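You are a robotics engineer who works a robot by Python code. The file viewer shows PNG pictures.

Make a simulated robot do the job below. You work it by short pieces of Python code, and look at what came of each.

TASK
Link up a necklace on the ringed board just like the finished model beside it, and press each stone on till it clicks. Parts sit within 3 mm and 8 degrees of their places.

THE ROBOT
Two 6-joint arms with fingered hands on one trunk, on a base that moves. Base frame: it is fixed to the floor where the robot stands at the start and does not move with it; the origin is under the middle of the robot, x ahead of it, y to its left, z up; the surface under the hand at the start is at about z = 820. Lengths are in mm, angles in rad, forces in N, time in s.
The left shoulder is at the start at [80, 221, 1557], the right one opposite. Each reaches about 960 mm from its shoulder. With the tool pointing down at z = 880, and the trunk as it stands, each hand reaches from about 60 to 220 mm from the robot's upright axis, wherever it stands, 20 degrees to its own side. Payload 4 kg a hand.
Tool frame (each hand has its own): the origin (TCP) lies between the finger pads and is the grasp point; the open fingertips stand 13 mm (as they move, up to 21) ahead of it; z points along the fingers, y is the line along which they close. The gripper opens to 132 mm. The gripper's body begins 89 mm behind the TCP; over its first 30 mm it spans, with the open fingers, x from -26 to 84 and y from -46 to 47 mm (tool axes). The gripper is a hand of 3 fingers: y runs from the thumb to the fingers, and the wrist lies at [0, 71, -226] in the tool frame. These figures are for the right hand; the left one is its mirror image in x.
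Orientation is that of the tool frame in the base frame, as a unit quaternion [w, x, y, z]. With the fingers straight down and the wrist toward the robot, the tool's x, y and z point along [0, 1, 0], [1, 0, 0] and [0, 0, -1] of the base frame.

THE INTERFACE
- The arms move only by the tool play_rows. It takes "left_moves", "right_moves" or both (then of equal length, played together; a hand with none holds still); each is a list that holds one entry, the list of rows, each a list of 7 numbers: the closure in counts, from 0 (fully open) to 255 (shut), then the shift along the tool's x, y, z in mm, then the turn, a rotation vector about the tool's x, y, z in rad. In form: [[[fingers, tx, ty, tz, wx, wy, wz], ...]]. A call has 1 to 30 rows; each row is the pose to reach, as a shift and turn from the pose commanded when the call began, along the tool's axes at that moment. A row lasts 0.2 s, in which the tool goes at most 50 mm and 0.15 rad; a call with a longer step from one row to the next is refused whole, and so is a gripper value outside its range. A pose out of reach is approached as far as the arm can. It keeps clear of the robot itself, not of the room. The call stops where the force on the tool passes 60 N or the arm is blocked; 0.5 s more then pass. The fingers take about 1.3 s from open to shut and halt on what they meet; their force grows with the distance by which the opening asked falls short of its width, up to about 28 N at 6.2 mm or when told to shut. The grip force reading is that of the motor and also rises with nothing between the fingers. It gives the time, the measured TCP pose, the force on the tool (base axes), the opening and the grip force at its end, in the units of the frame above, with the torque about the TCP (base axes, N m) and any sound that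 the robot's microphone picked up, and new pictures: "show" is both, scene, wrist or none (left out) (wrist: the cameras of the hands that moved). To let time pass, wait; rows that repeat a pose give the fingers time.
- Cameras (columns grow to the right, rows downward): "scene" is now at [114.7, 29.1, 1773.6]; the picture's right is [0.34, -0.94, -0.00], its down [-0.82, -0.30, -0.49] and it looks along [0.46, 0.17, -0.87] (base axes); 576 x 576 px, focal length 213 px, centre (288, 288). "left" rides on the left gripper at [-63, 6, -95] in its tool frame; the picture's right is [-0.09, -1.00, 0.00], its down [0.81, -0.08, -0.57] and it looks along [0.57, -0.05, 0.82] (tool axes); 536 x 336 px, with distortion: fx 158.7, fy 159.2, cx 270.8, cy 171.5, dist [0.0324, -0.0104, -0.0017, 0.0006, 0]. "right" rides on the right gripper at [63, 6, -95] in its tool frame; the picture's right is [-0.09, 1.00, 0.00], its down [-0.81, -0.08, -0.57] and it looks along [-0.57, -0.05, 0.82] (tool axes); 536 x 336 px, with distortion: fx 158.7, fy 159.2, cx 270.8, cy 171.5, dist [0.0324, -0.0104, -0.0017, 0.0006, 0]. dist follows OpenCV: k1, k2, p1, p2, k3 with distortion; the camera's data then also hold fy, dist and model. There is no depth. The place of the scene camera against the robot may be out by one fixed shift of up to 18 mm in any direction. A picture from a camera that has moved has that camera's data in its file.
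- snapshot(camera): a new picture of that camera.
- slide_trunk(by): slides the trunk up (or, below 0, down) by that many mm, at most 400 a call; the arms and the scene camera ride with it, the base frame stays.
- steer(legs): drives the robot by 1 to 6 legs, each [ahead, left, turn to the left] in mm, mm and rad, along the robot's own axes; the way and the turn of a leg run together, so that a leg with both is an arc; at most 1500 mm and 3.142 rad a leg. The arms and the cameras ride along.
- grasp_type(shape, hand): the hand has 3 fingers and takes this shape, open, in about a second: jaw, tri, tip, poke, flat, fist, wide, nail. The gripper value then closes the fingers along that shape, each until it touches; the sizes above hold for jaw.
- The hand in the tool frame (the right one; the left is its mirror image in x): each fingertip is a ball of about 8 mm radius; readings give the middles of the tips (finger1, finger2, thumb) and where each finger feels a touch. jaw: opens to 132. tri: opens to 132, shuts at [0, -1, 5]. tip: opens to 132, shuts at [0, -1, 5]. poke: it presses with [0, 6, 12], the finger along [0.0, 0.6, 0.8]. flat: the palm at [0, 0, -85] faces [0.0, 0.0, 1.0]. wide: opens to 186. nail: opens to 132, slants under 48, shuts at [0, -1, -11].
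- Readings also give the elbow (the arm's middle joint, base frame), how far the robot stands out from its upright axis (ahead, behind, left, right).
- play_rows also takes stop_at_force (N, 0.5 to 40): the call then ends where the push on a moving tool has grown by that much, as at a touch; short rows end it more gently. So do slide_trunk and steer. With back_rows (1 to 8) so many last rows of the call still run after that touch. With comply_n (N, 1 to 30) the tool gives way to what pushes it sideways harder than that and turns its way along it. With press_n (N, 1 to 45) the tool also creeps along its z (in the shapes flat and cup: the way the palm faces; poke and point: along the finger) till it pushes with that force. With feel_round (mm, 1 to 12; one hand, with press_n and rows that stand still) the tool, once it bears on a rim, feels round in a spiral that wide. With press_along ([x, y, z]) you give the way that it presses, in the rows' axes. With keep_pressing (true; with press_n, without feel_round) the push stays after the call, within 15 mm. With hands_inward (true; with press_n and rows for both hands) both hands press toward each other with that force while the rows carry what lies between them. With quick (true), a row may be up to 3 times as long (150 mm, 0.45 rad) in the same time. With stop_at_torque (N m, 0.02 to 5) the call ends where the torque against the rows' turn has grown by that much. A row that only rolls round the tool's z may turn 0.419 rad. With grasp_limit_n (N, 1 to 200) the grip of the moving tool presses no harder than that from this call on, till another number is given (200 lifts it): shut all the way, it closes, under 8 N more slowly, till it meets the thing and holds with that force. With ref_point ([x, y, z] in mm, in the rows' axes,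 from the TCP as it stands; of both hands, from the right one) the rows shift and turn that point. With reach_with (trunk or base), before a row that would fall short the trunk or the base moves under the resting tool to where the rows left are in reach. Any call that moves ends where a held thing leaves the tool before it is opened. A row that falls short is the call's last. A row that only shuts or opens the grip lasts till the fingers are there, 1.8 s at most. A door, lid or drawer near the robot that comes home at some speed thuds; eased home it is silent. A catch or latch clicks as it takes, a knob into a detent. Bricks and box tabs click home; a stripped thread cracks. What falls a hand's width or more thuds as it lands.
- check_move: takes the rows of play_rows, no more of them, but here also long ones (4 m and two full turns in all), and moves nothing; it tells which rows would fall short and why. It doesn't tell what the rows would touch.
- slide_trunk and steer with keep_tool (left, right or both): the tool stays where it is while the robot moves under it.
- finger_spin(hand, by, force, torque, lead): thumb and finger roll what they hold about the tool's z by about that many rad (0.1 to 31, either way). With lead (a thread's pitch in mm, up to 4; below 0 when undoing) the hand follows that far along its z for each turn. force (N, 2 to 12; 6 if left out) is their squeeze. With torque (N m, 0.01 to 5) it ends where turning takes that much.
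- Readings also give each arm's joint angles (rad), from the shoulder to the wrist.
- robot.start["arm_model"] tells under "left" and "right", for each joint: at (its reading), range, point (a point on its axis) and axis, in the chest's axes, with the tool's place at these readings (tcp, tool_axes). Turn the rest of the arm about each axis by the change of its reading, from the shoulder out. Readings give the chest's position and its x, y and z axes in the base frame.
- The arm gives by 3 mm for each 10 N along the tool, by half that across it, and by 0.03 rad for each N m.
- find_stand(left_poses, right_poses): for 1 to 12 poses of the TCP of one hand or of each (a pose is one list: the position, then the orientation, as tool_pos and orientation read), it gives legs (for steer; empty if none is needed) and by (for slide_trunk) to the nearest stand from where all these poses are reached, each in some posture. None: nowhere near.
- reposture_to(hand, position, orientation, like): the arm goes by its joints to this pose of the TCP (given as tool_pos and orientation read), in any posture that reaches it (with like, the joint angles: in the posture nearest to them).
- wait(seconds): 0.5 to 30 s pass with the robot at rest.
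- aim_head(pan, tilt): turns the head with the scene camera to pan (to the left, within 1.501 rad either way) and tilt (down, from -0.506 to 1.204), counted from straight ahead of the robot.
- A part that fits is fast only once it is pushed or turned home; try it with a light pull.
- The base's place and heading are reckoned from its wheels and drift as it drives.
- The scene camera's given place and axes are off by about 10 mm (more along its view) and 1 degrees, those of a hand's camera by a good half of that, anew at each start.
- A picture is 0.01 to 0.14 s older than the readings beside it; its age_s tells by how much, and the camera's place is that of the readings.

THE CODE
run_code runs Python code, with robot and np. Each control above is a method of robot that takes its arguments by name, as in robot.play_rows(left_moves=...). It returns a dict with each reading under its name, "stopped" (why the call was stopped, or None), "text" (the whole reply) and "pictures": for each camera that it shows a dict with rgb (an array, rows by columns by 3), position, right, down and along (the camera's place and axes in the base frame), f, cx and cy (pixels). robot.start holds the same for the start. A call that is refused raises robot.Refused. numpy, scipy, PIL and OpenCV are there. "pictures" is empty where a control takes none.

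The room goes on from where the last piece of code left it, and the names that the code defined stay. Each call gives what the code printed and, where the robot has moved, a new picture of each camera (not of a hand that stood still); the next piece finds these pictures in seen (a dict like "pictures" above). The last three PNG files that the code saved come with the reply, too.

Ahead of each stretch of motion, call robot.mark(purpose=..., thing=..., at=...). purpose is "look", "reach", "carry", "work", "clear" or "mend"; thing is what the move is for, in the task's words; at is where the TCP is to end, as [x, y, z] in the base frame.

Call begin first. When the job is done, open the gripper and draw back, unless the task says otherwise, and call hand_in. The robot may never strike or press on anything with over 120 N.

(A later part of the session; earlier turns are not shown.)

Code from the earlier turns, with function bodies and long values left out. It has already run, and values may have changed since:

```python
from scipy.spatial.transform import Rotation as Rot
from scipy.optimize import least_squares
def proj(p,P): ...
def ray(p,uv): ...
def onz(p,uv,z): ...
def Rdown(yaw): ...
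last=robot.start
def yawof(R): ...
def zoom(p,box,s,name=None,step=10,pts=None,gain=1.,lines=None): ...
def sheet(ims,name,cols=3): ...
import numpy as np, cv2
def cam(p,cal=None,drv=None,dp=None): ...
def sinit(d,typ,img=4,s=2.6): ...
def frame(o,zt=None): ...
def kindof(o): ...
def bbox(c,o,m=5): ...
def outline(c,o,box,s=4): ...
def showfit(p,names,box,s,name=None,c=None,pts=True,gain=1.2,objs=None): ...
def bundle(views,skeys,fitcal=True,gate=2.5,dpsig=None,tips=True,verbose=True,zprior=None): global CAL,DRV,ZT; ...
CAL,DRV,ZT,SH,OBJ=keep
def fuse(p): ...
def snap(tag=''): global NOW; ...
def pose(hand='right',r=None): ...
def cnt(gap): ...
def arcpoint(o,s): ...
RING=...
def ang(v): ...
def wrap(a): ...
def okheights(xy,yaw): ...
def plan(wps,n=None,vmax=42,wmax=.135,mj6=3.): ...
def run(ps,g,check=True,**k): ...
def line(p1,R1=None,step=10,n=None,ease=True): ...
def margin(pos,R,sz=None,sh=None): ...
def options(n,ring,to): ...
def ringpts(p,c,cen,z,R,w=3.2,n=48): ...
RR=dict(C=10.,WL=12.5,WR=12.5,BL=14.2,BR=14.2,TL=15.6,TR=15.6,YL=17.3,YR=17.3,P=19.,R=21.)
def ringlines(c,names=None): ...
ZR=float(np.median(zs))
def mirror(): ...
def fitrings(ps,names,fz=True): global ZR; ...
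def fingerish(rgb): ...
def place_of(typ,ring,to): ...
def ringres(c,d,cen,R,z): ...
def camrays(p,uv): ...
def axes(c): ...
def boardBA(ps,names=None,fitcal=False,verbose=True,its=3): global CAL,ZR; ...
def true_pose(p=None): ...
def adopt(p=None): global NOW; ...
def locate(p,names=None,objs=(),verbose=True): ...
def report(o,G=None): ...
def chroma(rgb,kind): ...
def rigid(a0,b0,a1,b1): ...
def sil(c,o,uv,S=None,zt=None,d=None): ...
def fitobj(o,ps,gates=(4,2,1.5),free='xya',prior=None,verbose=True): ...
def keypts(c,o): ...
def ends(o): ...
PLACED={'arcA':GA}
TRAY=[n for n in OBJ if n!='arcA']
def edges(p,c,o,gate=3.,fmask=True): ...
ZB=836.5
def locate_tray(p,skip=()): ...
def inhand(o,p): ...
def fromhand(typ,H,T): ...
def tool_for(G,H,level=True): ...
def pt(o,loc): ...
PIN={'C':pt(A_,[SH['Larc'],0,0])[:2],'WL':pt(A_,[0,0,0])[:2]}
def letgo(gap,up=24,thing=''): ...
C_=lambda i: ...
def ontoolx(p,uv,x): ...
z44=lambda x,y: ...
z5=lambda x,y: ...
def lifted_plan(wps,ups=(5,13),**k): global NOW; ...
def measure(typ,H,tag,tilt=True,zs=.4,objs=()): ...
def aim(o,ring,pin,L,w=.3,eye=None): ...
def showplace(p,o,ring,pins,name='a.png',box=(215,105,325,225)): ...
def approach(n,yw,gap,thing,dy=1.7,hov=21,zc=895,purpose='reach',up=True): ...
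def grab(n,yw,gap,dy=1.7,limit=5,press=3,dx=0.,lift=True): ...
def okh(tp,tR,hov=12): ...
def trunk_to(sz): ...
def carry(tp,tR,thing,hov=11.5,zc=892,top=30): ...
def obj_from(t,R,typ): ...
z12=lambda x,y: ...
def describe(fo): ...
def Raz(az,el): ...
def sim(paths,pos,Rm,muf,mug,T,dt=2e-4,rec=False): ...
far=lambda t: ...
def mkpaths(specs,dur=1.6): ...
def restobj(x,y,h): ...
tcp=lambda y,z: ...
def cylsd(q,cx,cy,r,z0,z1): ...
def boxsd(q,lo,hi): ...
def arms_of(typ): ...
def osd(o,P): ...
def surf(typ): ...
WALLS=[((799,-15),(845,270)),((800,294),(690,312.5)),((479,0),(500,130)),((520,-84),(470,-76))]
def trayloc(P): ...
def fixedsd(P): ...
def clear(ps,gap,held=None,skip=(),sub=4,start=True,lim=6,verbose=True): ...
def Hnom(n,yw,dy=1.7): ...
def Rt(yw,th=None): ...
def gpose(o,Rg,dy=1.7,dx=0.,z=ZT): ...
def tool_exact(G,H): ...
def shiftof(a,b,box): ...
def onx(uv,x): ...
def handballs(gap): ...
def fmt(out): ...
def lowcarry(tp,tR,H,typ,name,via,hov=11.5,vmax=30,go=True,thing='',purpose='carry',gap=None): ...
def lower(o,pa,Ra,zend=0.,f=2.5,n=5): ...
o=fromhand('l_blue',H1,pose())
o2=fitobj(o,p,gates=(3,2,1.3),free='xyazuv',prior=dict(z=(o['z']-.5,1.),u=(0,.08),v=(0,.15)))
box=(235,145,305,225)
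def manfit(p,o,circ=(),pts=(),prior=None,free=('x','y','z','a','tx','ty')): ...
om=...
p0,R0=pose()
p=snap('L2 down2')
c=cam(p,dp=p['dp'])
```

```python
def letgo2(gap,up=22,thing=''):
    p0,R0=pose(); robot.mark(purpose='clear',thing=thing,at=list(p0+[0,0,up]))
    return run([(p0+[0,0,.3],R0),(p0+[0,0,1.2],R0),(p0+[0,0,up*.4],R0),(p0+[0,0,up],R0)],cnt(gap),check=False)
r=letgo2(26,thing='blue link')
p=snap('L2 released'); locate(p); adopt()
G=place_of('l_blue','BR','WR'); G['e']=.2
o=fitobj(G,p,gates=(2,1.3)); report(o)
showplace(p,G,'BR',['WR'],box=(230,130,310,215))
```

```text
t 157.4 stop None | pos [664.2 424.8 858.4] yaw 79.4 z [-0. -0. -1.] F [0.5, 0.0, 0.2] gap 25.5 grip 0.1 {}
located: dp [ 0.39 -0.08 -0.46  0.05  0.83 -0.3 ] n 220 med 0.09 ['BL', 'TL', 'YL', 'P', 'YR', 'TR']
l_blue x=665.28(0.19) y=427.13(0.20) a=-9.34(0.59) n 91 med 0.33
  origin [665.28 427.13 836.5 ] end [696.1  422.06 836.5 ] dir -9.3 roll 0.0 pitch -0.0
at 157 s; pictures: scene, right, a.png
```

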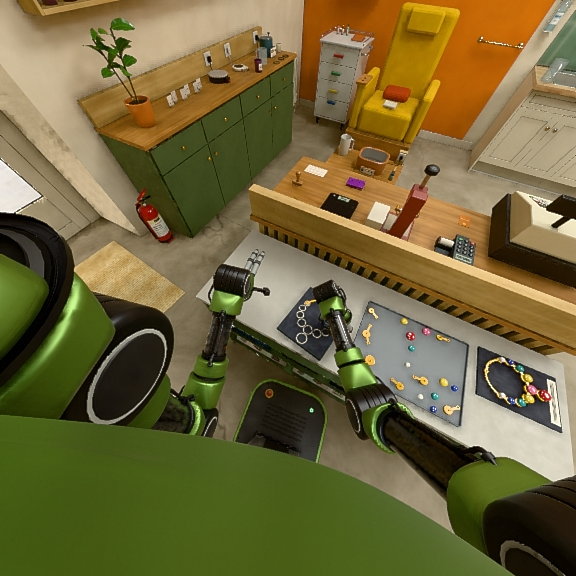

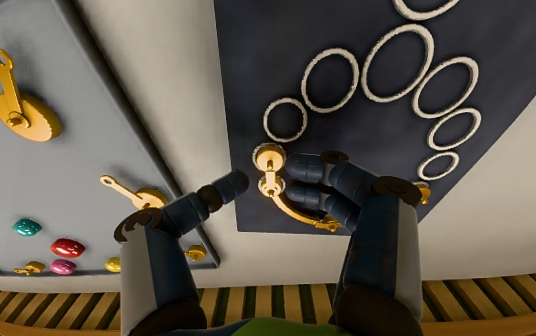

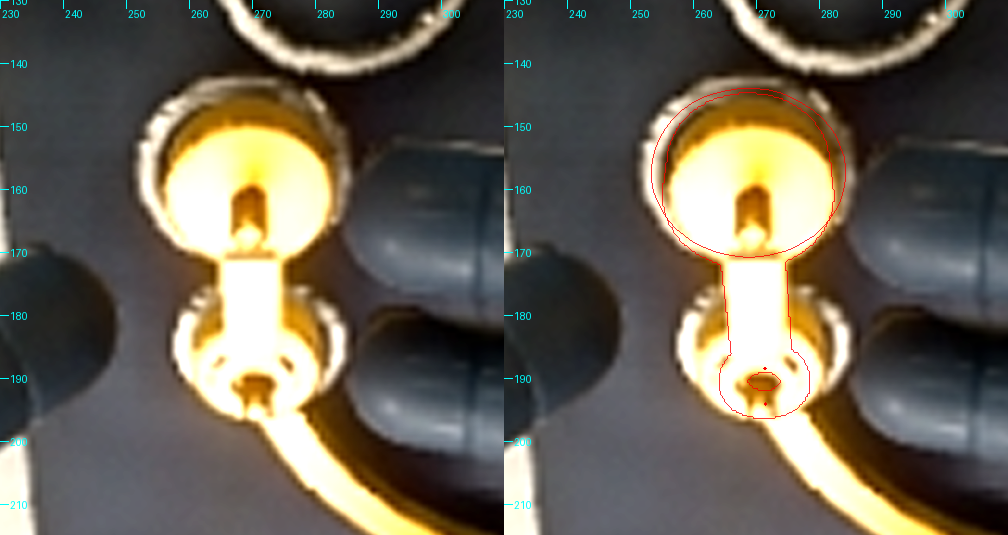

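```python
c=cam(p,dp=p['dp'])
def pinat(c,base=None,tip=None):
    out=[]
    if base is not None: out.append(np.ravel(onz(c,np.array([base],float),ZB+8.3))[:2])
    if tip is not None: out.append(np.ravel(onz(c,np.array([tip],float),ZB+16))[:2])
    return np.array(out)
print(pinat(c,(269.4,161.2),(269.3,167.3)),pinat(c,None,(270.3,194.5)))
PIN['BR']=np.array([665.6,427.4]); PIN['WR']=np.array([695.3,420.8])
def put(name,typ,ring,to):
    a=np.radians(ang(PIN[to]-PIN[ring])); PLACED[name]=dict(typ=typ,x=PIN[ring][0],y=PIN[ring][1],a=a,z=ZB,e=.2)
put('L2','l_blue','BR','WR')
def radius(typ): return SH[('d' if typ[0]=='l' else 'R')+typ[2:]]
def cgap(typ):
    R=radius(typ)+8; f=np.sqrt(R*R-144); return f+R-16.5,(R-f)/2-.5
def Hn(n,yw):
    o=OBJ[n]; Rg=Rdown(np.radians(yw)); t,R=frame(o); g=np.array([o['x'],o['y'],ZT])-Rg@[0,cgap(o['typ'])[1],-3]; return (Rg.T@(t-g),Rg.T@R),(g,Rg)
def armclear(o,T,gap):
    C,rr=handballs(gap); P=T[0]+C@T[1].T; t,R=frame(o); q=(P-t)@R; L=SH['L'+o['typ'][2:]]; D=[]
    for a in arms_of(o['typ']):
        u=q@Rot.from_rotvec([0,0,a]).as_matrix(); D+=[boxsd(u,[4,-4.25,8.3],[L-5,4.25,10.8]),cylsd(u,L,0,6.5,8.7,10.8)]
    return (np.min(D,0)-rr).min()
SLOT={'BL':('l_blue','WL'),'TR':('l_teal','BR'),'TL':('l_teal','BL'),'YR':('l_yellow','TR'),'YL':('l_yellow','TL'),'R':('l_red','P')}
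GOAL={k:place_of(t,k,to) for k,(t,to) in SLOT.items()}
GOAL['P']=dict(typ='l_pink',x=RING['P'][0],y=RING['P'][1],z=ZB,a=np.radians(ang((RING['YL']+RING['YR'])/2-RING['P'])))
BEFORE={'BL':[],'TR':[],'TL':['BL'],'YR':['TR'],'YL':['BL','TL'],'P':['TL','TR','YL','YR'],'R':['P','YL','YR']}
def options(n,slot,extra=7,step=6):
    o=OBJ[n]; g0=cgap(o['typ'])[0]; keep=dict(PLACED)
    for k in BEFORE[slot]: PLACED.setdefault('_'+k,GOAL[k])
    for yw in range(-180,180,step):
        H,T=Hn(n,yw); ac=min(armclear(o,T,g0-1.5),armclear(o,T,g0+extra))
        if ac<.3: continue
        a=clear([T],g0+extra,skip=[n],start=False,verbose=False,lim=3); a.pop('hand-board',0)
        if a and min(v[0] for v in a.values())<-1.5: continue
        tp,tR=tool_for(GOAL[slot],H); b=clear([(tp,tR)],g0+7,start=False,verbose=False,lim=2); b.pop('hand-board',0)
        h1,h2=okh(*T,hov=20),okh(tp,tR)
        if h1 and h2: print(' ',n,'yaw',yw,'rel %d'%wrap(yw-np.degrees(o['a'])),'arm %.1f'%ac,{k[5:]:v[0] for k,v in a.items()},h1,'->',slot,'%d'%yawof(tR),{k[5:]:v[0] for k,v in b.items()},h2)
    PLACED.clear(); PLACED.update(keep)
for n,s_ in (('L3','BL'),('L1','TR'),('L1','TL'),('L6','TR'),('L6','TL')): options(n,s_)
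```

```text
[[665.17 427.54]
 [666.06 427.25]] [[694.9  420.29]]
  L3 yaw 132 rel -131 arm 1.2 {'rim': -1.0} (1380, 1555) -> BL -157 {'rings': -2.6} (1380, 1585)
  L1 yaw -36 rel 101 arm 6.4 {'rim': 0.5} (1460, 1475) -> TR 65 {'rings': -2.8} (1530, 1585)
  L1 yaw -30 rel 107 arm 6.3 {'rim': 0.5} (1465, 1470) -> TR 71 {'rings': -2.8} (1520, 1585)
  L1 yaw -36 rel 101 arm 6.4 {'rim': 0.5} (1460, 1475) -> TL 100 {'rings': 1.5} (1425, 1540)
  L1 yaw -30 rel 107 arm 6.3 {'rim': 0.5} (1465, 1470) -> TL 106 {'rings': 1.5} (1405, 1550)
  L6 yaw -72 rel -137 arm 1.0 {} (1545, 1585) -> TR -173 {'rings': 0.0} (1380, 1585)
  L6 yaw -66 rel -131 arm 2.4 {} (1555, 1585) -> TR -167 {'rings': 1.3} (1380, 1585)
  L6 yaw -60 rel -125 arm 3.6 {'rim': 2.5} (1565, 1585) -> TR -161 {'rings': 1.3} (1380, 1585)
  L6 yaw -48 rel -113 arm 5.6 {'rim': -0.6} (1575, 1585) -> TR -149 {'rings': 1.3} (1565, 1585)
  L6 yaw -42 rel -107 arm 6.3 {'rim': -1.5} (1580, 1585) -> TR -143 {'rings': 1.3} (1380, 1585)
  L6 yaw -72 rel -137 arm 1.0 {} (1545, 1585) -> TL -138 {'rings': -2.7} (1555, 1585)
  L6 yaw -66 rel -131 arm 2.4 {} (1555, 1585) -> TL -132 {'rings': -2.4} (1380, 1585)
  L6 yaw -60 rel -125 arm 3.6 {'rim': 2.5} (1565, 1585) -> TL -126 {'rings': -2.2} (1380, 1585)
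  L6 yaw -54 rel -119 arm 4.7 {'rim': 0.7} (1570, 1585) -> TL -120 {'rings': -2.2} (1380, 1585)
  L6 yaw -48 rel -113 arm 5.6 {'rim': -0.6} (1575, 1585) -> TL -114 {'rings': -2.5} (1380, 1585)
  L6 yaw -42 rel -107 arm 6.3 {'rim': -1.5} (1580, 1585) -> TL -108 {'rings': -2.8} (1380, 1585)
at 157 s; pictures: none, as the robot has not moved
```

```python
for n,s_ in (('L4','YR'),('L4','YL'),('L5','YR'),('L5','YL'),('cen','P'),('pend','R')): options(n,s_,step=10)
```

```text
L4 yaw -180 rel 92 arm 6.8 {} (1380, 1585) -> YR 28 {'rings': -2.3} (1560, 1585)
  L4 yaw -170 rel 102 arm 8.4 {'white2': 2.9} (1380, 1585) -> YR 38 {'rings': -2.8} (1560, 1585)
  L4 yaw -160 rel 112 arm 7.3 {'teal2': 0.8} (1380, 1585) -> YR 48 {'rings': -2.4} (1555, 1585)
  L4 yaw -150 rel 122 arm 5.6 {'teal2': -0.4} (1380, 1585) -> YR 58 {'rings': -1.9} (1545, 1585)
  L4 yaw -140 rel 132 arm 3.4 {'teal2': 1.4} (1380, 1585) -> YR 68 {'rings': -2.4} (1535, 1585)
  L4 yaw -130 rel 142 arm 0.7 {'teal2': 1.9} (1380, 1585) -> YR 78 {'rings': -2.8} (1515, 1585)
  L4 yaw -50 rel -137 arm 1.9 {} (1565, 1585) -> YR 158 {'rings': 1.4} (1380, 1585)
  L4 yaw -40 rel -127 arm 4.4 {} (1565, 1585) -> YR 168 {'rings': 1.4} (1380, 1585)
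  L4 yaw -30 rel -117 arm 6.4 {} (1565, 1585) -> YR 178 {'rings': 1.4} (1380, 1585)
  L4 yaw -20 rel -107 arm 7.9 {} (1560, 1585) -> YR -171 {'rings': 1.4} (1380, 1585)
  L4 yaw -10 rel -97 arm 7.9 {} (1550, 1585) -> YR -161 {'rings': 1.4} (1380, 1585)
  L4 yaw 10 rel -77 arm 3.5 {} (1515, 1585) -> YR -141 {'rings': 1.4} (1390, 1585)
  L4 yaw 20 rel -67 arm 0.5 {} (1490, 1585) -> YR -131 {'rings': 0.1} (1380, 1585)
  L4 yaw 160 rel 72 arm 1.8 {} (1380, 1585) -> YR 8 {'rings': 1.4} (1550, 1585)
  L4 yaw 170 rel 82 arm 4.6 {} (1380, 1585) -> YR 18 {'rings': 0.4} (1555, 1585)
  L4 yaw -180 rel 92 arm 6.8 {} (1380, 1585) -> YL 118 {'rings': 1.4} (1380, 1585)
  L4 yaw -170 rel 102 arm 8.4 {'white2': 2.9} (1380, 1585) -> YL 128 {'rings': 1.4} (1380, 1585)
  L4 yaw -160 rel 112 arm 7.3 {'teal2': 0.8} (1380, 1585) -> YL 138 {'rings': 1.4} (1380, 1585)
  L4 yaw -150 rel 122 arm 5.6 {'teal2': -0.4} (1380, 1585) -> YL 148 {'rings': 1.4} (1380, 1585)
  L4 yaw -140 rel 132 arm 3.4 {'teal2': 1.4} (1380, 1585) -> YL 158 {'rings': 1.4} (1380, 1585)
  L4 yaw -130 rel 142 arm 0.7 {'teal2': 1.9} (1380, 1585) -> YL 168 {'rings': 0.2} (1380, 1585)
  L4 yaw -50 rel -137 arm 1.9 {} (1565, 1585) -> YL -111 {'rings': -2.7} (1380, 1585)
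  L4 yaw -40 rel -127 arm 4.4 {} (1565, 1585) -> YL -101 {'rings': -2.1} (1380, 1585)
  L4 yaw -30 rel -117 arm 6.4 {} (1565, 1585) -> YL -91 {'rings': -2.0} (1380, 1585)
  L4 yaw -20 rel -107 arm 7.9 {} (1560, 1585) -> YL -81 {'rings': -2.7} (1380, 1585)
  L4 yaw -10 rel -97 arm 7.9 {} (1550, 1585) -> YL -71 {'rings': -2.8} (1380, 1585)
  L4 yaw 0 rel -87 arm 5.9 {} (1535, 1585) -> YL -61 {'rings': -1.4} (1380, 1585)
  L4 yaw 10 rel -77 arm 3.5 {} (1515, 1585) -> YL -51 {'rings': 1.4} (1380, 1585)
  L4 yaw 20 rel -67 arm 0.5 {} (1490, 1585) -> YL -41 {'rings': 1.3} (1380, 1585)
  L4 yaw 160 rel 72 arm 1.8 {} (1380, 1585) -> YL 98 {'rings': 1.4} (1455, 1575)
  L4 yaw 170 rel 82 arm 4.6 {} (1380, 1585) -> YL 108 {'rings': 1.4} (1420, 1585)
  L5 yaw 20 rel 79 arm 3.9 {'rim': -1.5, 'teal2': 1.0} (1420, 1585) -> YR 16 {'rings': 1.3} (1555, 1585)
  L5 yaw 50 rel 109 arm 7.7 {'teal2': -0.3} (1380, 1585) -> YR 46 {'rings': -2.6} (1555, 1585)
  L5 yaw 60 rel 119 arm 6.2 {'teal2': -1.5} (1380, 1585) -> YR 56 {'rings': -2.0} (1550, 1585)
  L5 yaw 20 rel 79 arm 3.9 {'rim': -1.5, 'teal2': 1.0} (1420, 1585) -> YL 105 {'rings': 1.4} (1430, 1585)
  L5 yaw 50 rel 109 arm 7.7 {'teal2': -0.3} (1380, 1585) -> YL 135 {'rings': 1.4} (1380, 1585)
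  L5 yaw 60 rel 119 arm 6.2 {'teal2': -1.5} (1380, 1585) -> YL 145 {'rings': 1.4} (1380, 1585)
  pend yaw -160 rel 62 arm 2.9 {} (1380, 1585) -> R 44 {'rings': 1.3} (1560, 1585)
  pend yaw -150 rel 72 arm 6.4 {} (1380, 1585) -> R 54 {'rings': 1.3} (1555, 1585)
  pend yaw -140 rel 82 arm 9.3 {} (1380, 1585) -> R 64 {'rings': 1.3} (1550, 1585)
  pend yaw -130 rel 92 arm 11.5 {} (1380, 1585) -> R 74 {'rings': 1.3} (1540, 1585)
  pend yaw -120 rel 102 arm 12.2 {} (1380, 1585) -> R 84 {'rings': 1.3} (1525, 1585)
  pend yaw -110 rel 112 arm 10.9 {} (1380, 1585) -> R 94 {'rings': 1.3} (1500, 1585)
  pend yaw -100 rel 122 arm 8.8 {} (1380, 1585) -> R 104 {'rings': 1.3} (1470, 1585)
  pend yaw -90 rel 132 arm 6.1 {} (1390, 1585) -> R 114 {'rings': 1.3} (1430, 1585)
  pend yaw -80 rel 142 arm 2.9 {} (1435, 1585) -> R 124 {'rings': 1.3} (1385, 1585)
  pend yaw -10 rel -147 arm 1.4 {} (1580, 1585) -> R -165 {'rings': -0.1, '_P': 0.7} (1380, 1585)
  pend yaw 0 rel -137 arm 4.8 {} (1580, 1585) -> R -155 {'rings': 1.3} (1380, 1585)
  pend yaw 10 rel -127 arm 7.8 {} (1575, 1585) -> R -145 {'rings': 1.3} (1400, 1585)
  pend yaw 30 rel -107 arm 11.7 {} (1555, 1585) -> R -125 {'rings': 1.3} (1380, 1585)
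  pend yaw 40 rel -97 arm 12.3 {} (1540, 1585) -> R -115 {'rings': 1.3} (1380, 1585)
  pend yaw 50 rel -87 arm 10.3 {} (1515, 1585) -> R -105 {'rings': 1.3} (1380, 1585)
  pend yaw 60 rel -77 arm 7.7 {} (1480, 1585) -> R -95 {'rings': 1.3} (1380, 1585)
  pend yaw 70 rel -67 arm 4.5 {} (1440, 1585) -> R -85 {'rings': 1.3} (1380, 1585)
  pend yaw 80 rel -57 arm 0.7 {} (1395, 1585) -> R -75 {'rings': -0.5, '_P': 0.8, '_YR': 1.9} (1380, 1585)
at 157 s; pictures: none, as the robot has not moved
```

```python
def approach2(n,yw,gap,thing,hov=20,zc=872,purpose='reach',bias=0.,via=None,fit=True,vmax=42):
    H,(g,Rg)=Hn(n,yw); g=g+Rg@[0,bias,0]
    p0,R0=pose(); v=g-p0; v[2]=0; d=np.linalg.norm(v); v/=d
    a=p0+v*min(30,d*.2); a[2]=max(p0[2]+3,864); m_=(p0+g)/2; m_[2]=max(zc,a[2])
    ps=plan(via or [(a,None),(m_,None),(g-v*min(14,d*.15)+[0,0,hov+11],yw),(g+[0,0,hov],yw)],mj6=2.,wmax=.143,vmax=vmax)
    out=clear(ps,gap,verbose=False); print(len(ps),'rows',fmt(out))
    if any(v[0]<1.5 and v[1]>.6 for v in out.values()): raise RuntimeError('too close')
    robot.mark(purpose=purpose,thing=thing,at=list(g))
    r=run(ps,cnt(gap))
    p=snap(n+' hover'); locate_tray(p,[n]); adopt(); print(pose()[0])
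    if fit:
        old=OBJ[n]; OBJ[n]=fitobj(old,p,free='xya' if old['typ'][0]!='s' else 'xy')
        print('  moved by',round(np.hypot(OBJ[n]['x']-old['x'],OBJ[n]['y']-old['y']),1))
    return p
def walllines(c,p):
    L=[]; x=p['T'][0][:2]
    for a,b in WALLS:
        a,b=np.array(a,float),np.array(b,float); u=(b-a)/np.linalg.norm(b-a); s0=(x-a)@u
        if np.linalg.norm(a+u*s0-x)<90:
            for z in (ZT,ZT+8): L.append(proj(c,[np.r_[a+u*(s0+s),z] for s in np.linspace(-60,60,25)]))
    return L
def showpick(p,o,name='a.png',box=(195,105,345,225)):
    c=cam(p,dp=p['dp']); zoom(p,box,7,name,gain=1.3,lines=outline(c,o,box)+walllines(c,p))
p=approach2('L3',129,24,'blue link',bias=1.)
showpick(p,OBJ['L3'])
```

```text
13 rows {}
ik err max 0.0 qmin [-0.5   0.07  0.    1.06 -0.7  -1.94 -2.58] qmax [ 0.47  0.36  0.    1.53 -0.35 -0.79 -1.07] end [ 0.47  0.36  0.    1.06 -0.36 -0.79 -2.58]
t 161.2 stop None | pos [771.9 -16.2 843.1] yaw 128.8 z [-0.  0. -1.] F [0.2, 0.3, 0.1] gap 24.3 grip 0.0 {}
located: dp [-0.25 -0.33 -0.79  0.39 -0.03  0.07] n 175 med 0.10 []
[770.97 -16.4  842.59]
l_blue x=773.41(0.10) y=-14.81(0.10) a=-96.11(0.27) n 155 med 0.18
  moved by 0.3
at 161 s; pictures: scene, right, a.png
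```

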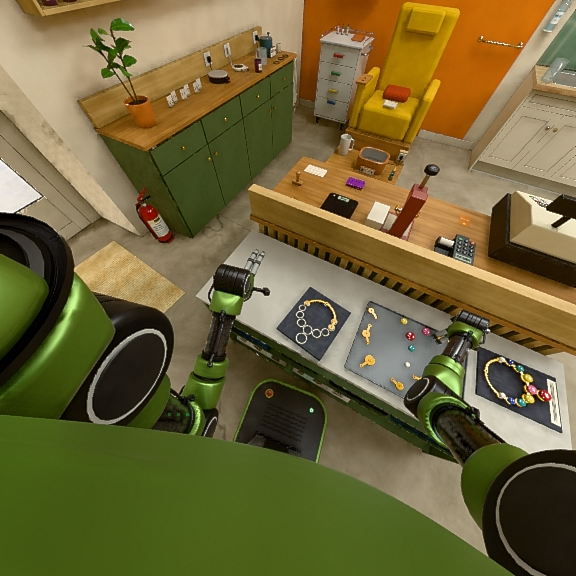

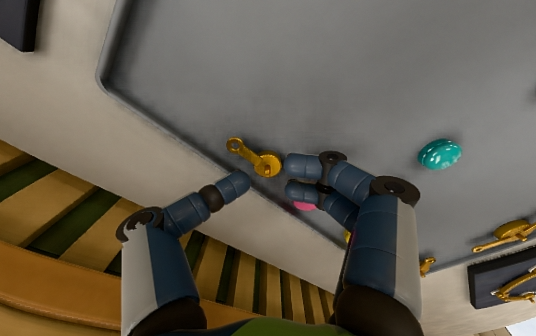

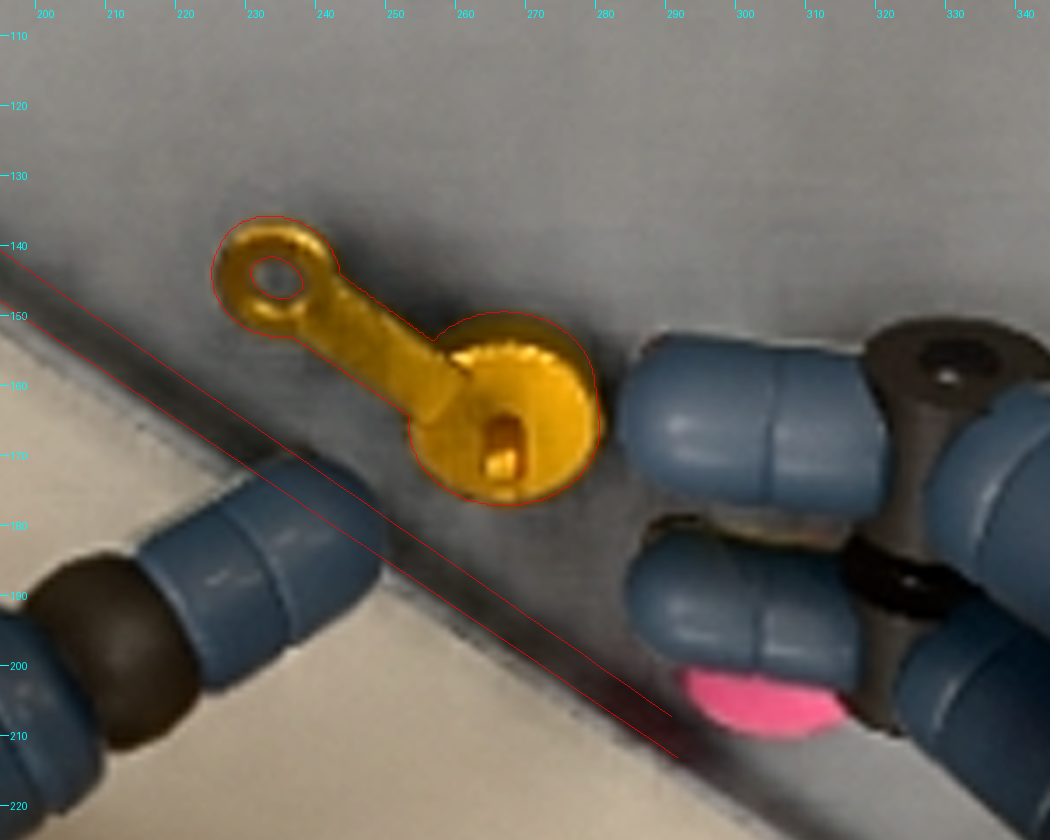

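```python
print(last['right_fingertips'])
def bestdown(n,gap,yaws,dxs=(0,),dys=(0,),top=6):
    o=OBJ[n]; out=[]
    for yw in yaws:
        H,(g,Rg)=Hn(n,yw)
        for dx in dxs:
            for dy in dys:
                T=(g+Rg@[dx,dy,0],Rg); C,rr=handballs(gap); P=T[0]+C@Rg.T
                own=(osd(o,P)-rr); a=clear([T],gap,skip=[n],start=False,verbose=False,lim=4); a.pop('hand-board',0)
                m=min([own.min()]+[v[0] for v in a.values()])
                out.append((round(m,2),yw,dx,dy,own.reshape(3,5).min(1).round(1).tolist(),{k[5:]:v[0] for k,v in a.items()}))
    out.sort(key=lambda t:-t[0])
    for t in out[:top]: print(t)
    return out
_=bestdown('L3',24.3,(126,129,132,135,138),(-1,0,1),(0,.5,1,1.5,2,2.5))
```

```text
[[12.7, 20.3, -11.4], [-12.1, 19.7, -10.8], [0.4, -20.5, -12.6]]
(1.1, 126, 0, 1.5, [4.3, 4.3, 1.2], {'rim': 1.1})
(1.1, 126, 1, 0.5, [4.0, 2.9, 1.4], {'rim': 1.1})
(np.float64(1.06), 126, 1, 1, [4.4, 3.4, 1.1], {'rim': 1.4})
(0.9, 126, 0, 1, [3.9, 3.9, 1.7], {'rim': 0.9})
(0.9, 126, 1, 0, [3.6, 2.5, 1.7], {'rim': 0.9})
(0.9, 129, 1, 1.5, [4.8, 3.8, 1.3], {'rim': 0.9})
at 161 s; pictures: none, as the robot has not moved
```

```python
def grab2(n,yw,gap,dx=0.,dy=0.,limit=4,press=4,slow=False,zf=ZT):
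    o=OBJ[n]; H,(g,Rg)=Hn(n,yw); g=g+Rg@[dx,dy,0]; p0,R0=pose()
    ps=[(np.r_[(p0+(g-p0)*a)[:2],p0[2]+(g[2]+1.2-p0[2])*b],Rg) for a,b in ((1,.22),(1,.6),(1,.88),(1,1))]
    r=run(ps,cnt(gap),check=False,**(dict(stop_at_force=3) if slow else {}))
    if r['right_tool_pos'][2]>g[2]+3.8 or r['right_force'][2]>7:
        p=snap(n+' blocked'); locate_tray(p,[n]); adopt(); showpick(p,o); print('BLOCKED',pose()[0]-g); return p,o,None
    r=run([pose()]*5,[cnt(gap)]*2+[255]*3,check=False,press_n=press,grasp_limit_n=limit)
    if r['right_grasp_force']<.7*limit: r=run([pose()]*2,255,check=False,press_n=press)
    p=snap(n+' shut'); print(r['right_fingertips'])
    locate_tray(p,[n]); adopt(); print(pose()[0])
    o=fitobj(OBJ[n],p,free='xya' if o['typ'][0]!='s' else 'xy'); H=inhand(o,p); print('in hand',H[0],'arm %.1f'%ang(H[1][:2,0]))
    OBJ[n]=o
    showfit(p,[o],(205,125,335,235),7,'a.png',pts=False,gain=1.3)
    return p,o,H
def lift2(n,p,o,H,zs=(3,8.5)):
    p0,R0=pose(); r=run([(p0+[0,0,z],R0) for z in zs],255,check=False)
    p2=snap(n+' lifted'); locate_tray(p2,[n]); adopt(); box=(215,130,325,230)
    sheet([showfit(p,[o],box,6,pts=False,gain=1.3),showfit(p2,[fromhand(o['typ'],H,pose())],box,6,pts=False,gain=1.3)],'a.png')
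    try: print('shift in hand (px)',shiftof(p,p2,(252,157,286,192)))
    except Exception as e: print('no match')
    return p2
p,o,H=grab2('L3',127,24,dx=.3,dy=1.2,slow=True)
if H is not None and last['right_grasp_force']>2.5: p2=lift2('L3',p,o,H)
```

```text
t 162.4 stop None | pos [774.  -16.4 824. ] yaw 126.8 z [ 0. -0. -1.] F [0.1, -1.3, 1.4] gap 23.9 grip 0.1 {'right_touch': [None, None, [-5.4, -28.9, -9.6]]}
t 164.0 stop None | pos [777.  -17.  822.5] yaw 127.0 z [ 0.01  0.   -1.  ] F [-0.5, -1.3, 1.8] gap 16.2 grip 4.1 {'right_touch': [[7.0, 10.8, -4.9], [-6.4, 10.0, -8.0], [0.5, -11.1, -9.4]]}
[[11.9, 15.9, -10.5], [-11.8, 14.8, -10.7], [-0.3, -16.5, -12.6]]
located: dp [-0.86  0.21 -0.5   0.8  -0.34  0.14] n 206 med 0.10 []
[775.48 -16.45 822.34]
l_blue x=774.11(0.11) y=-14.89(0.10) a=-95.08(0.27) n 133 med 0.20
in hand [ 0.14  2.05 -3.18] arm -47.9
t 165.0 stop None | pos [776.  -16.4 829. ] yaw 127.0 z [ 0. -0. -1.] F [-0.1, -0.6, -0.3] gap 16.1 grip 3.8 {'right_touch': [[6.6, 10.8, -7.4], [-7.5, 9.7, -7.1], [1.3, -9.8, -11.6]]}
located: dp [-0.76 -0.12 -0.36  0.57 -0.18 -0.08] n 196 med 0.10 []
shift in hand (px) [ 0.15 -0.24]
at 165 s; pictures: scene, right, a.png
```

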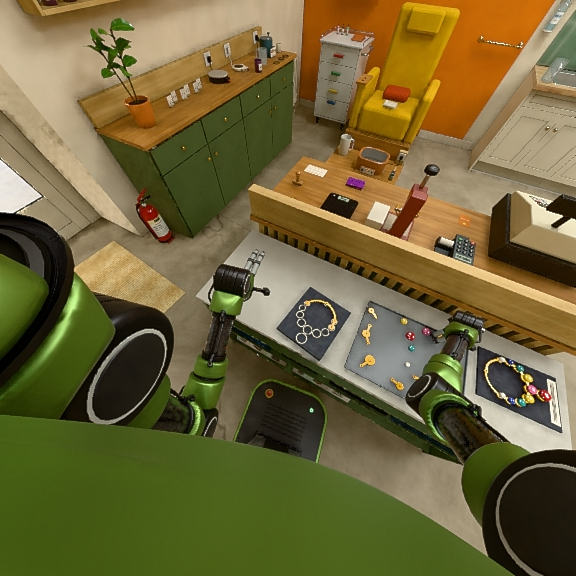

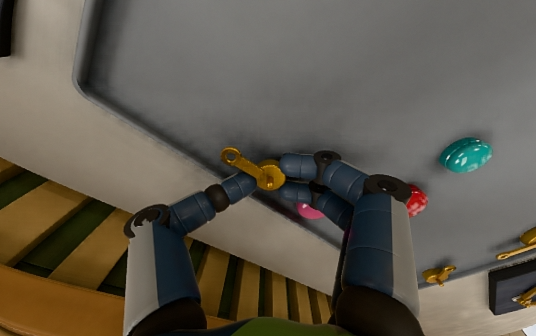

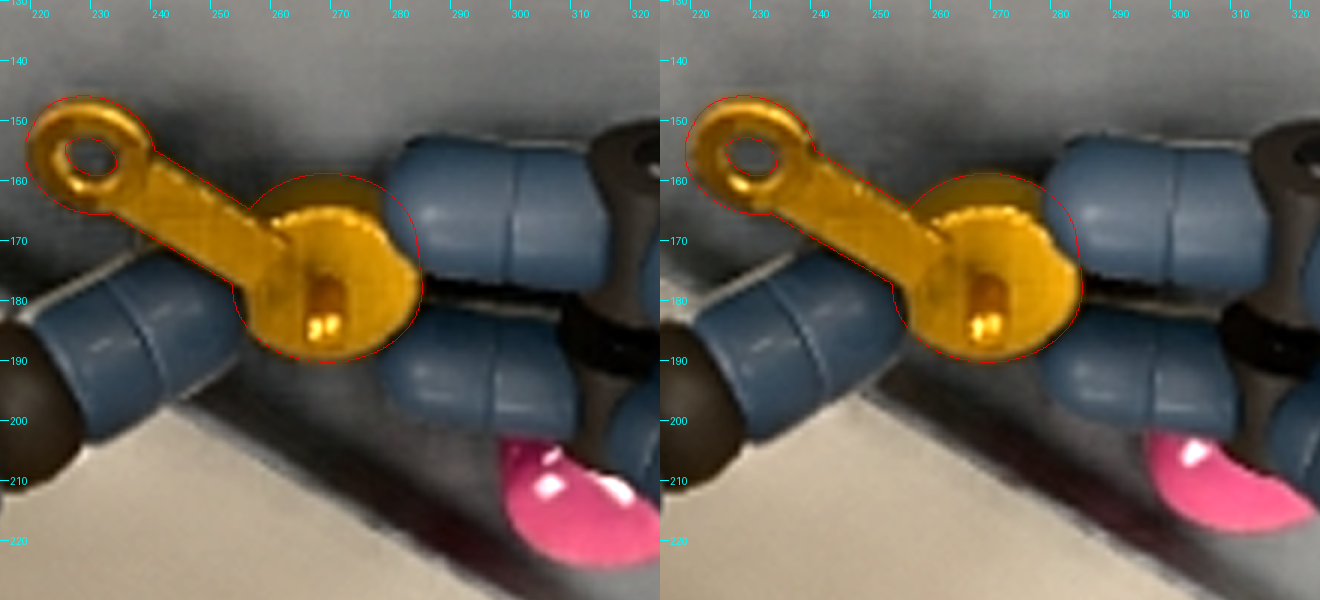

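```python
def goplace(n,slot,H,thing,via,hov=11.5,vmax=36,minc=2.3,G=None):
    typ=OBJ[n]['typ']; tp,tR=tool_for(G or GOAL[slot],H); y1=yawof(tR)
    via=[(np.array(a,float) if a[0]>100 else tp+a,y1 if b=='e' else b) for a,b in via]
    ps=plan(via+[(tp+[0,0,hov],y1)],mj6=2.,wmax=.13,vmax=vmax)
    out=clear(ps,last['right_finger_gap'],(typ,H),skip=[n],verbose=False); print(len(ps),'rows',fmt(out),'to',tp,y1)
    if any(v[0]<minc and v[1]>.6 for v in out.values()): raise RuntimeError('too close')
    robot.mark(purpose='carry',thing=thing,at=list(tp)); r=run(ps,255)
    if n in TRAY: TRAY.remove(n)
    p=snap(n+' over '+slot); locate(p); adopt(); o=fromhand(typ,H,pose()); o['e']=.2; report(o)
    return p,o
p,o=goplace('L3','BL',H,'blue link',[((770,-8,844),None),((735,150,853),None),((712,400,860),None),((-2,-14,24),'e')])
showplace(p,o,'BL',['WL'],box=(205,115,315,225))
```

```text
19 rows {'held-arcA': (2.7, 19.0)} to [714.71 568.86 833.32] -164.02712413020052
ik err max 0.0 qmin [-0.68 -0.05  0.    1.12 -0.36 -0.95 -2.71] qmax [ 0.46  0.32  0.    1.63 -0.27 -0.81 -2.57] end [-0.68  0.21  0.    1.28 -0.32 -0.86 -2.63]
t 169.8 stop None | pos [714.7 568.4 846. ] yaw -163.7 z [ 0. -0. -1.] F [0.0, -0.6, 0.0] gap 16.0 grip 4.2 {'right_touch': [[7.0, 11.5, -6.6], [-6.7, 10.6, -8.7], [1.4, -9.7, -11.0]]}
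located: dp [ 0.65  0.46 -0.56 -0.34  1.52 -0.46] n 141 med 0.07 ['BL', 'YL', 'P', 'YR', 'R']
  origin [713.74 567.73 848.16] end [741.86 554.14 848.2 ] dir -25.8 roll -0.5 pitch 0.1
at 170 s; pictures: scene, right, a.png
```

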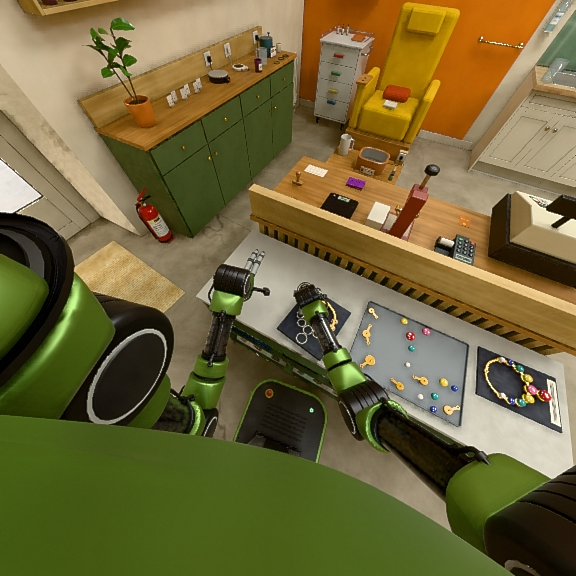

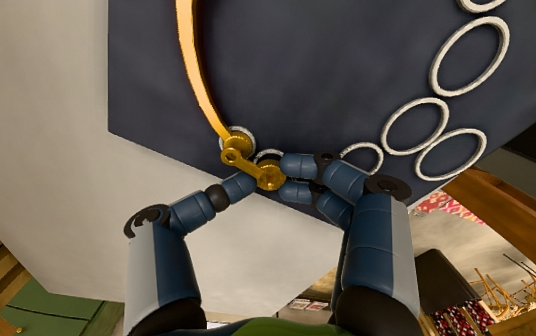

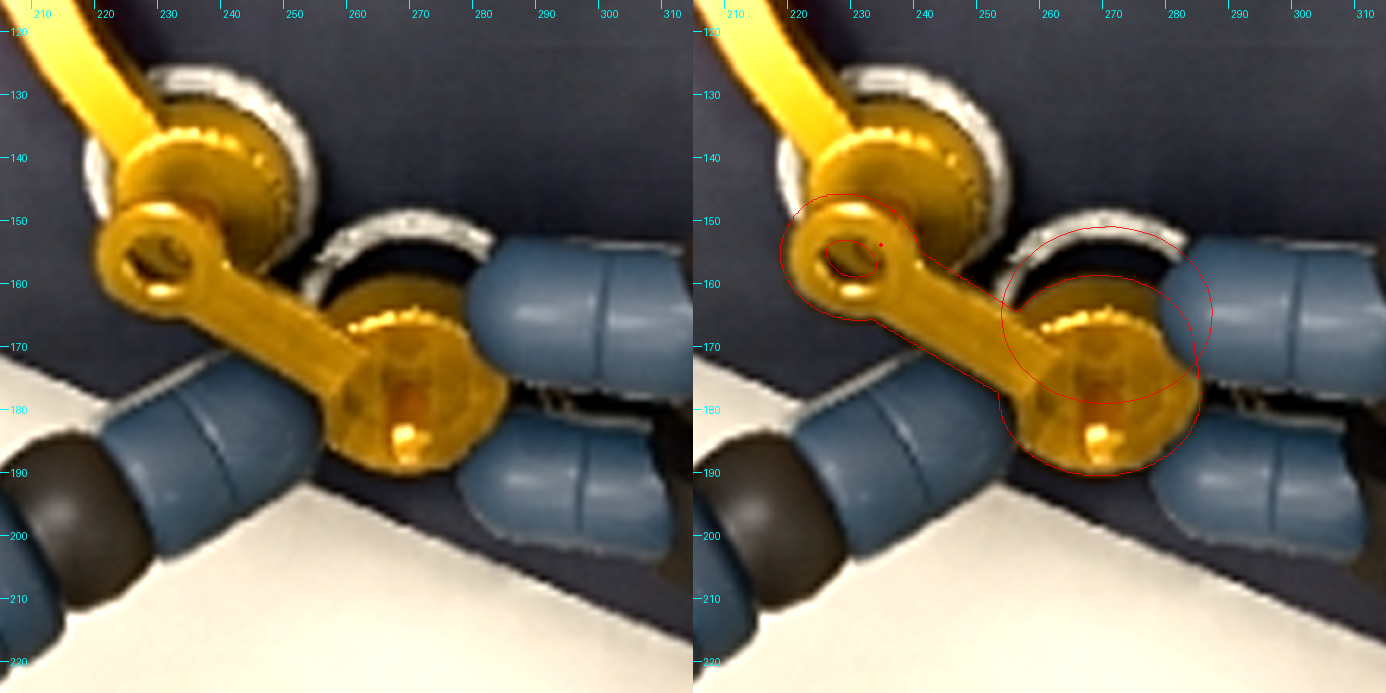

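```python
c=cam(p,dp=p['dp'])
# disc of the arc under the eye: top rim and ring
uv=np.array([(223.5,144),(226,139),(231,136),(236,135.3),(243,137),(249,141.5),(252,147),(251.5,152)])
P=np.array([np.ravel(onz(c,u[None],ZB+8.3))[:2] for u in uv]); s=least_squares(lambda x:np.linalg.norm(P-x,axis=1)-9.7,PIN['WL']); print('WL disc',s.x,s.fun.round(1))
print(ringres(c,ray(c,ringpts(p,c,RING['WL'],ZR,RR['WL'],n=40)),RING['WL'],RR['WL'],ZR).round(1))
o1=fitobj(o,p,gates=(2,1.3),free='xyaeuv',prior=dict(u=(o['tx'],.02),v=(o['ty'],.02))); report(o1)
om=manfit(p,o,circ=[((31.2,0,10.7),6.4,[(220.3,156),(223,150.3),(229.5,147),(237,149.5),(241,156),(224,163),(231,165.5)]),((0,0,0),11.2,[(262,160.3),(268,159),(275,160)]),((0,0,8.3),11.2,[(285.3,177),(277,188),(269,190.3),(261,188)])],prior=dict(z=(o['z'],.3),tx=(o['tx'],.02),ty=(o['ty'],.02))); report(om)
for q in (o,o1,om): pa,Ra=aim(q,RING['BL'],PIN['WL'],SH['Lblue'])
box=(210,120,300,200); zoom(p,box,11,'a.png',gain=1.4,lines=outline(c,o1,box)+[proj(c,[np.r_[PIN['WL']+9.7*np.array([np.cos(a),np.sin(a)]),z] for a in np.linspace(0,6.3,50)]) for z in (ZB+8.3,)]+ringlines(c,['WL']))
```

```text
WL disc [739.23 554.87] [ 0.3  0.2  0.  -0.1 -0.2  0.   0.4  0.1]
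[]
l_blue x=713.85(0.20) y=567.37(0.10) a=-26.08(0.80) e=0.20(0.11) tx=-0.39(0.97) ty=-0.21(0.96) n 99 med 0.18
  origin [713.85 567.37 848.16] end [741.91 553.64 848.36] dir -26.1 roll -0.3 pitch 0.4
rms 0.3539104591768589
  origin [713.93 567.75 847.95] end [741.58 553.26 848.99] dir -27.7 roll 0.1 pitch 1.9
  disc off [ 0.97 -0.42] eye off [ 2.03 -0.99] disc z 11.7 eye z 20.4 misfit -1.20
  disc off [ 1.08 -0.78] eye off [ 2.01 -1.5 ] disc z 11.7 eye z 20.6 misfit -1.16
  disc off [ 1.12 -0.39] eye off [ 1.44 -1.81] disc z 11.5 eye z 21.2 misfit -0.92
at 170 s; pictures: a.png
```

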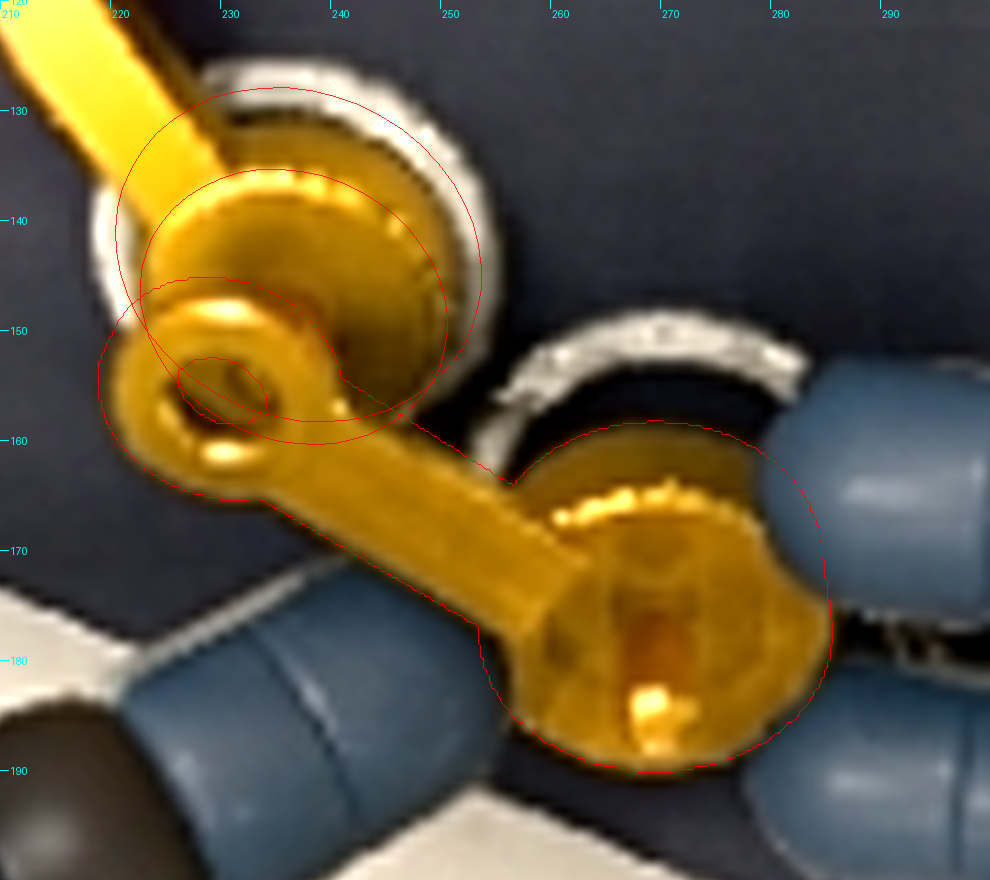

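```python
PIN['WL']=np.array([739.6,555.0])
e=np.ravel(onz(c,np.array([[230.5,156.0]]),o['z']+10.3)); print(e)
def aim2(d,e,ring,pin,w=.4):
    d=np.r_[d[:2],0]; e=np.r_[e[:2],0]; Q,t=rigid(d,e,ring,pin); d2=(Q@d+t)[:2]; t=t+np.r_[(ring-d2)*(1-2*w),0]
    p0,R0=pose(); print('  disc off',d[:2]-ring,'eye off',e[:2]-pin,'-> after',(Q@d+t)[:2]-ring,(Q@e+t)[:2]-pin,'turn %.1f'%wrap(yawof(Q@R0)-yawof(R0)))
    return Q@p0+t,Q@R0
pa,Ra=aim2(np.array([713.9,567.6]),e,RING['BL'],PIN['WL'])
H1=inhand(o1,p)
r=lower(o1,pa,Ra)
p=snap('L3 down'); locate(p); adopt(); o=fromhand('l_blue',H1,pose()); report(o)
G=dict(GOAL['BL']); showplace(p,G,'BL',['WL'],box=(210,125,300,205))
```

```text
[741.65 553.71 858.46]
  disc off [ 1.13 -0.57] eye off [ 2.05 -1.29] -> after [-0.41  0.2 ] [ 0.62 -0.3 ] turn 0.5
t 171.4 stop stopped in row 5 (right hand): the force on the tool changed by as much as was asked; the commanded pose now lies on the row's line, as far along as the tool got | pos [714.8 569.5 835.1] yaw -163.9 z [ 0. -0. -1.] F [-0.2, -0.2, 0.7] gap 16.0 grip 4.0 {'right_touch': [[6.5, 10.7, -6.3], [-7.3, 9.7, -8.0], [1.1, -9.2, -11.7]]}
  >> ["stopped in row 5 (right hand): the force on the tool changed by as much as was asked; the commanded pose now lies on the row's line, as far along as the tool got"]
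located: dp [-0.11 -0.18  0.47 -0.01  0.03 -0.52] n 128 med 0.06 ['YL', 'P', 'YR', 'R']
  origin [712.98 567.71 839.14] end [741.01 553.93 839.31] dir -26.2 roll -0.3 pitch 0.3
at 171 s; pictures: scene, right, a.png
```

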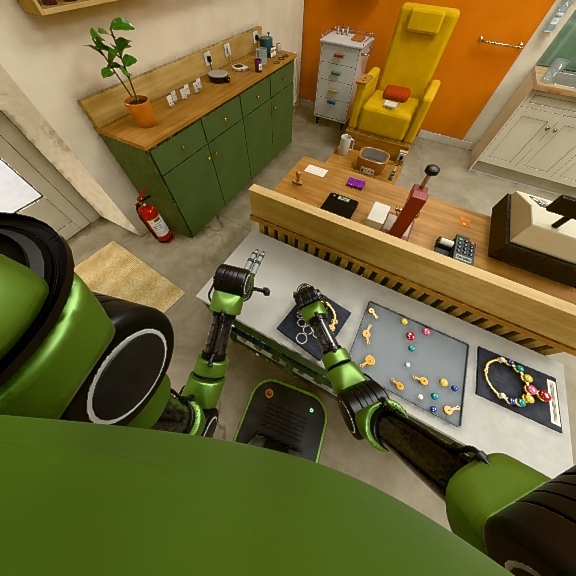

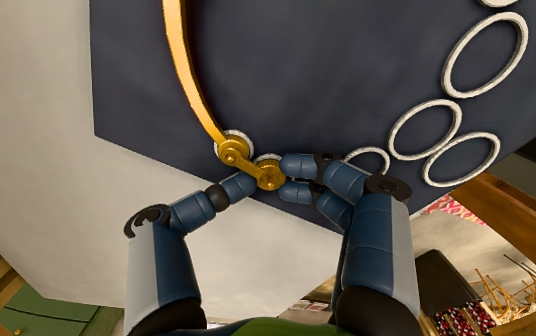

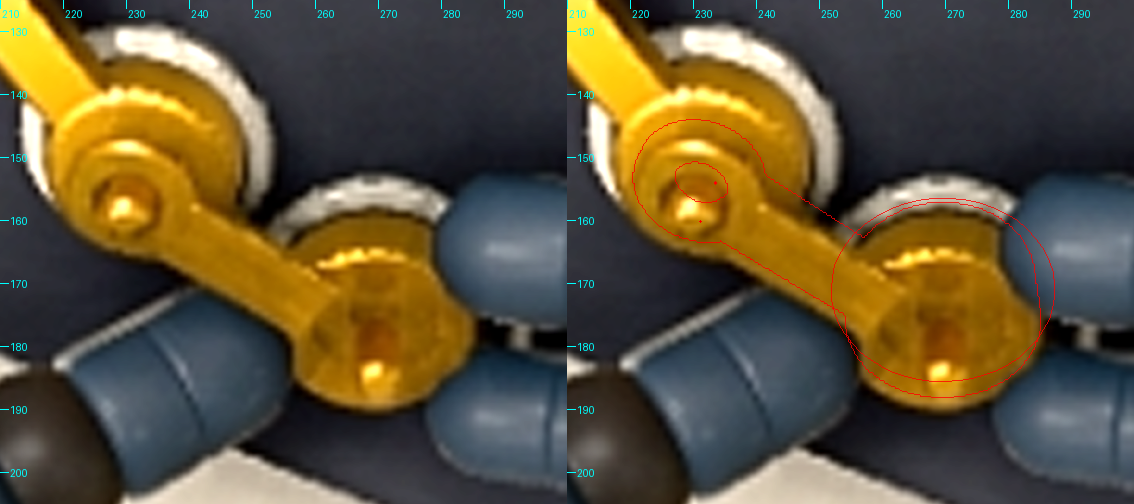

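```python
def settle(dxy=(0,0),dz=1.6,gap=26,up=22,thing=''):
    p0,R0=pose(); q=p0+[dxy[0],dxy[1],0]
    r=run([(q+[0,0,-dz*.4],R0),(q+[0,0,-dz],R0)],255,check=False,stop_at_force=4)
    return letgo2(gap,up,thing)
r=settle((-.1,.3),gap=24,thing='blue link')
p=snap('L3 released'); locate(p); adopt()
G=dict(GOAL['BL']); G['e']=.2
o=fitobj(G,p,gates=(2,1.3)); report(o)
showplace(p,G,'BL',['WL'],box=(215,115,305,195))
```

```text
t 172.2 stop None | pos [714.4 569.5 834.8] yaw -163.7 z [ 0. -0. -1.] F [-0.3, -0.8, 4.0] gap 16.1 grip 4.0 {'right_touch': [[7.8, 11.3, -5.2], [-8.1, 10.5, -5.3], [1.4, -10.2, -10.6]]}
t 174.1 stop None | pos [714.2 569.2 856.1] yaw -163.7 z [ 0. -0. -1.] F [0.1, -0.3, -0.4] gap 23.9 grip 0.0 {}
located: dp [ 0.33  0.13 -0.08 -0.26  0.53 -0.31] n 150 med 0.06 ['TL', 'YL', 'P', 'YR', 'R']
l_blue x=712.85(0.14) y=568.53(0.10) a=-26.94(0.58) n 96 med 0.14
  origin [712.85 568.53 836.5 ] end [740.7  554.38 836.5 ] dir -26.9 roll 0.0 pitch -0.0
at 174 s; pictures: scene, right, a.png
```

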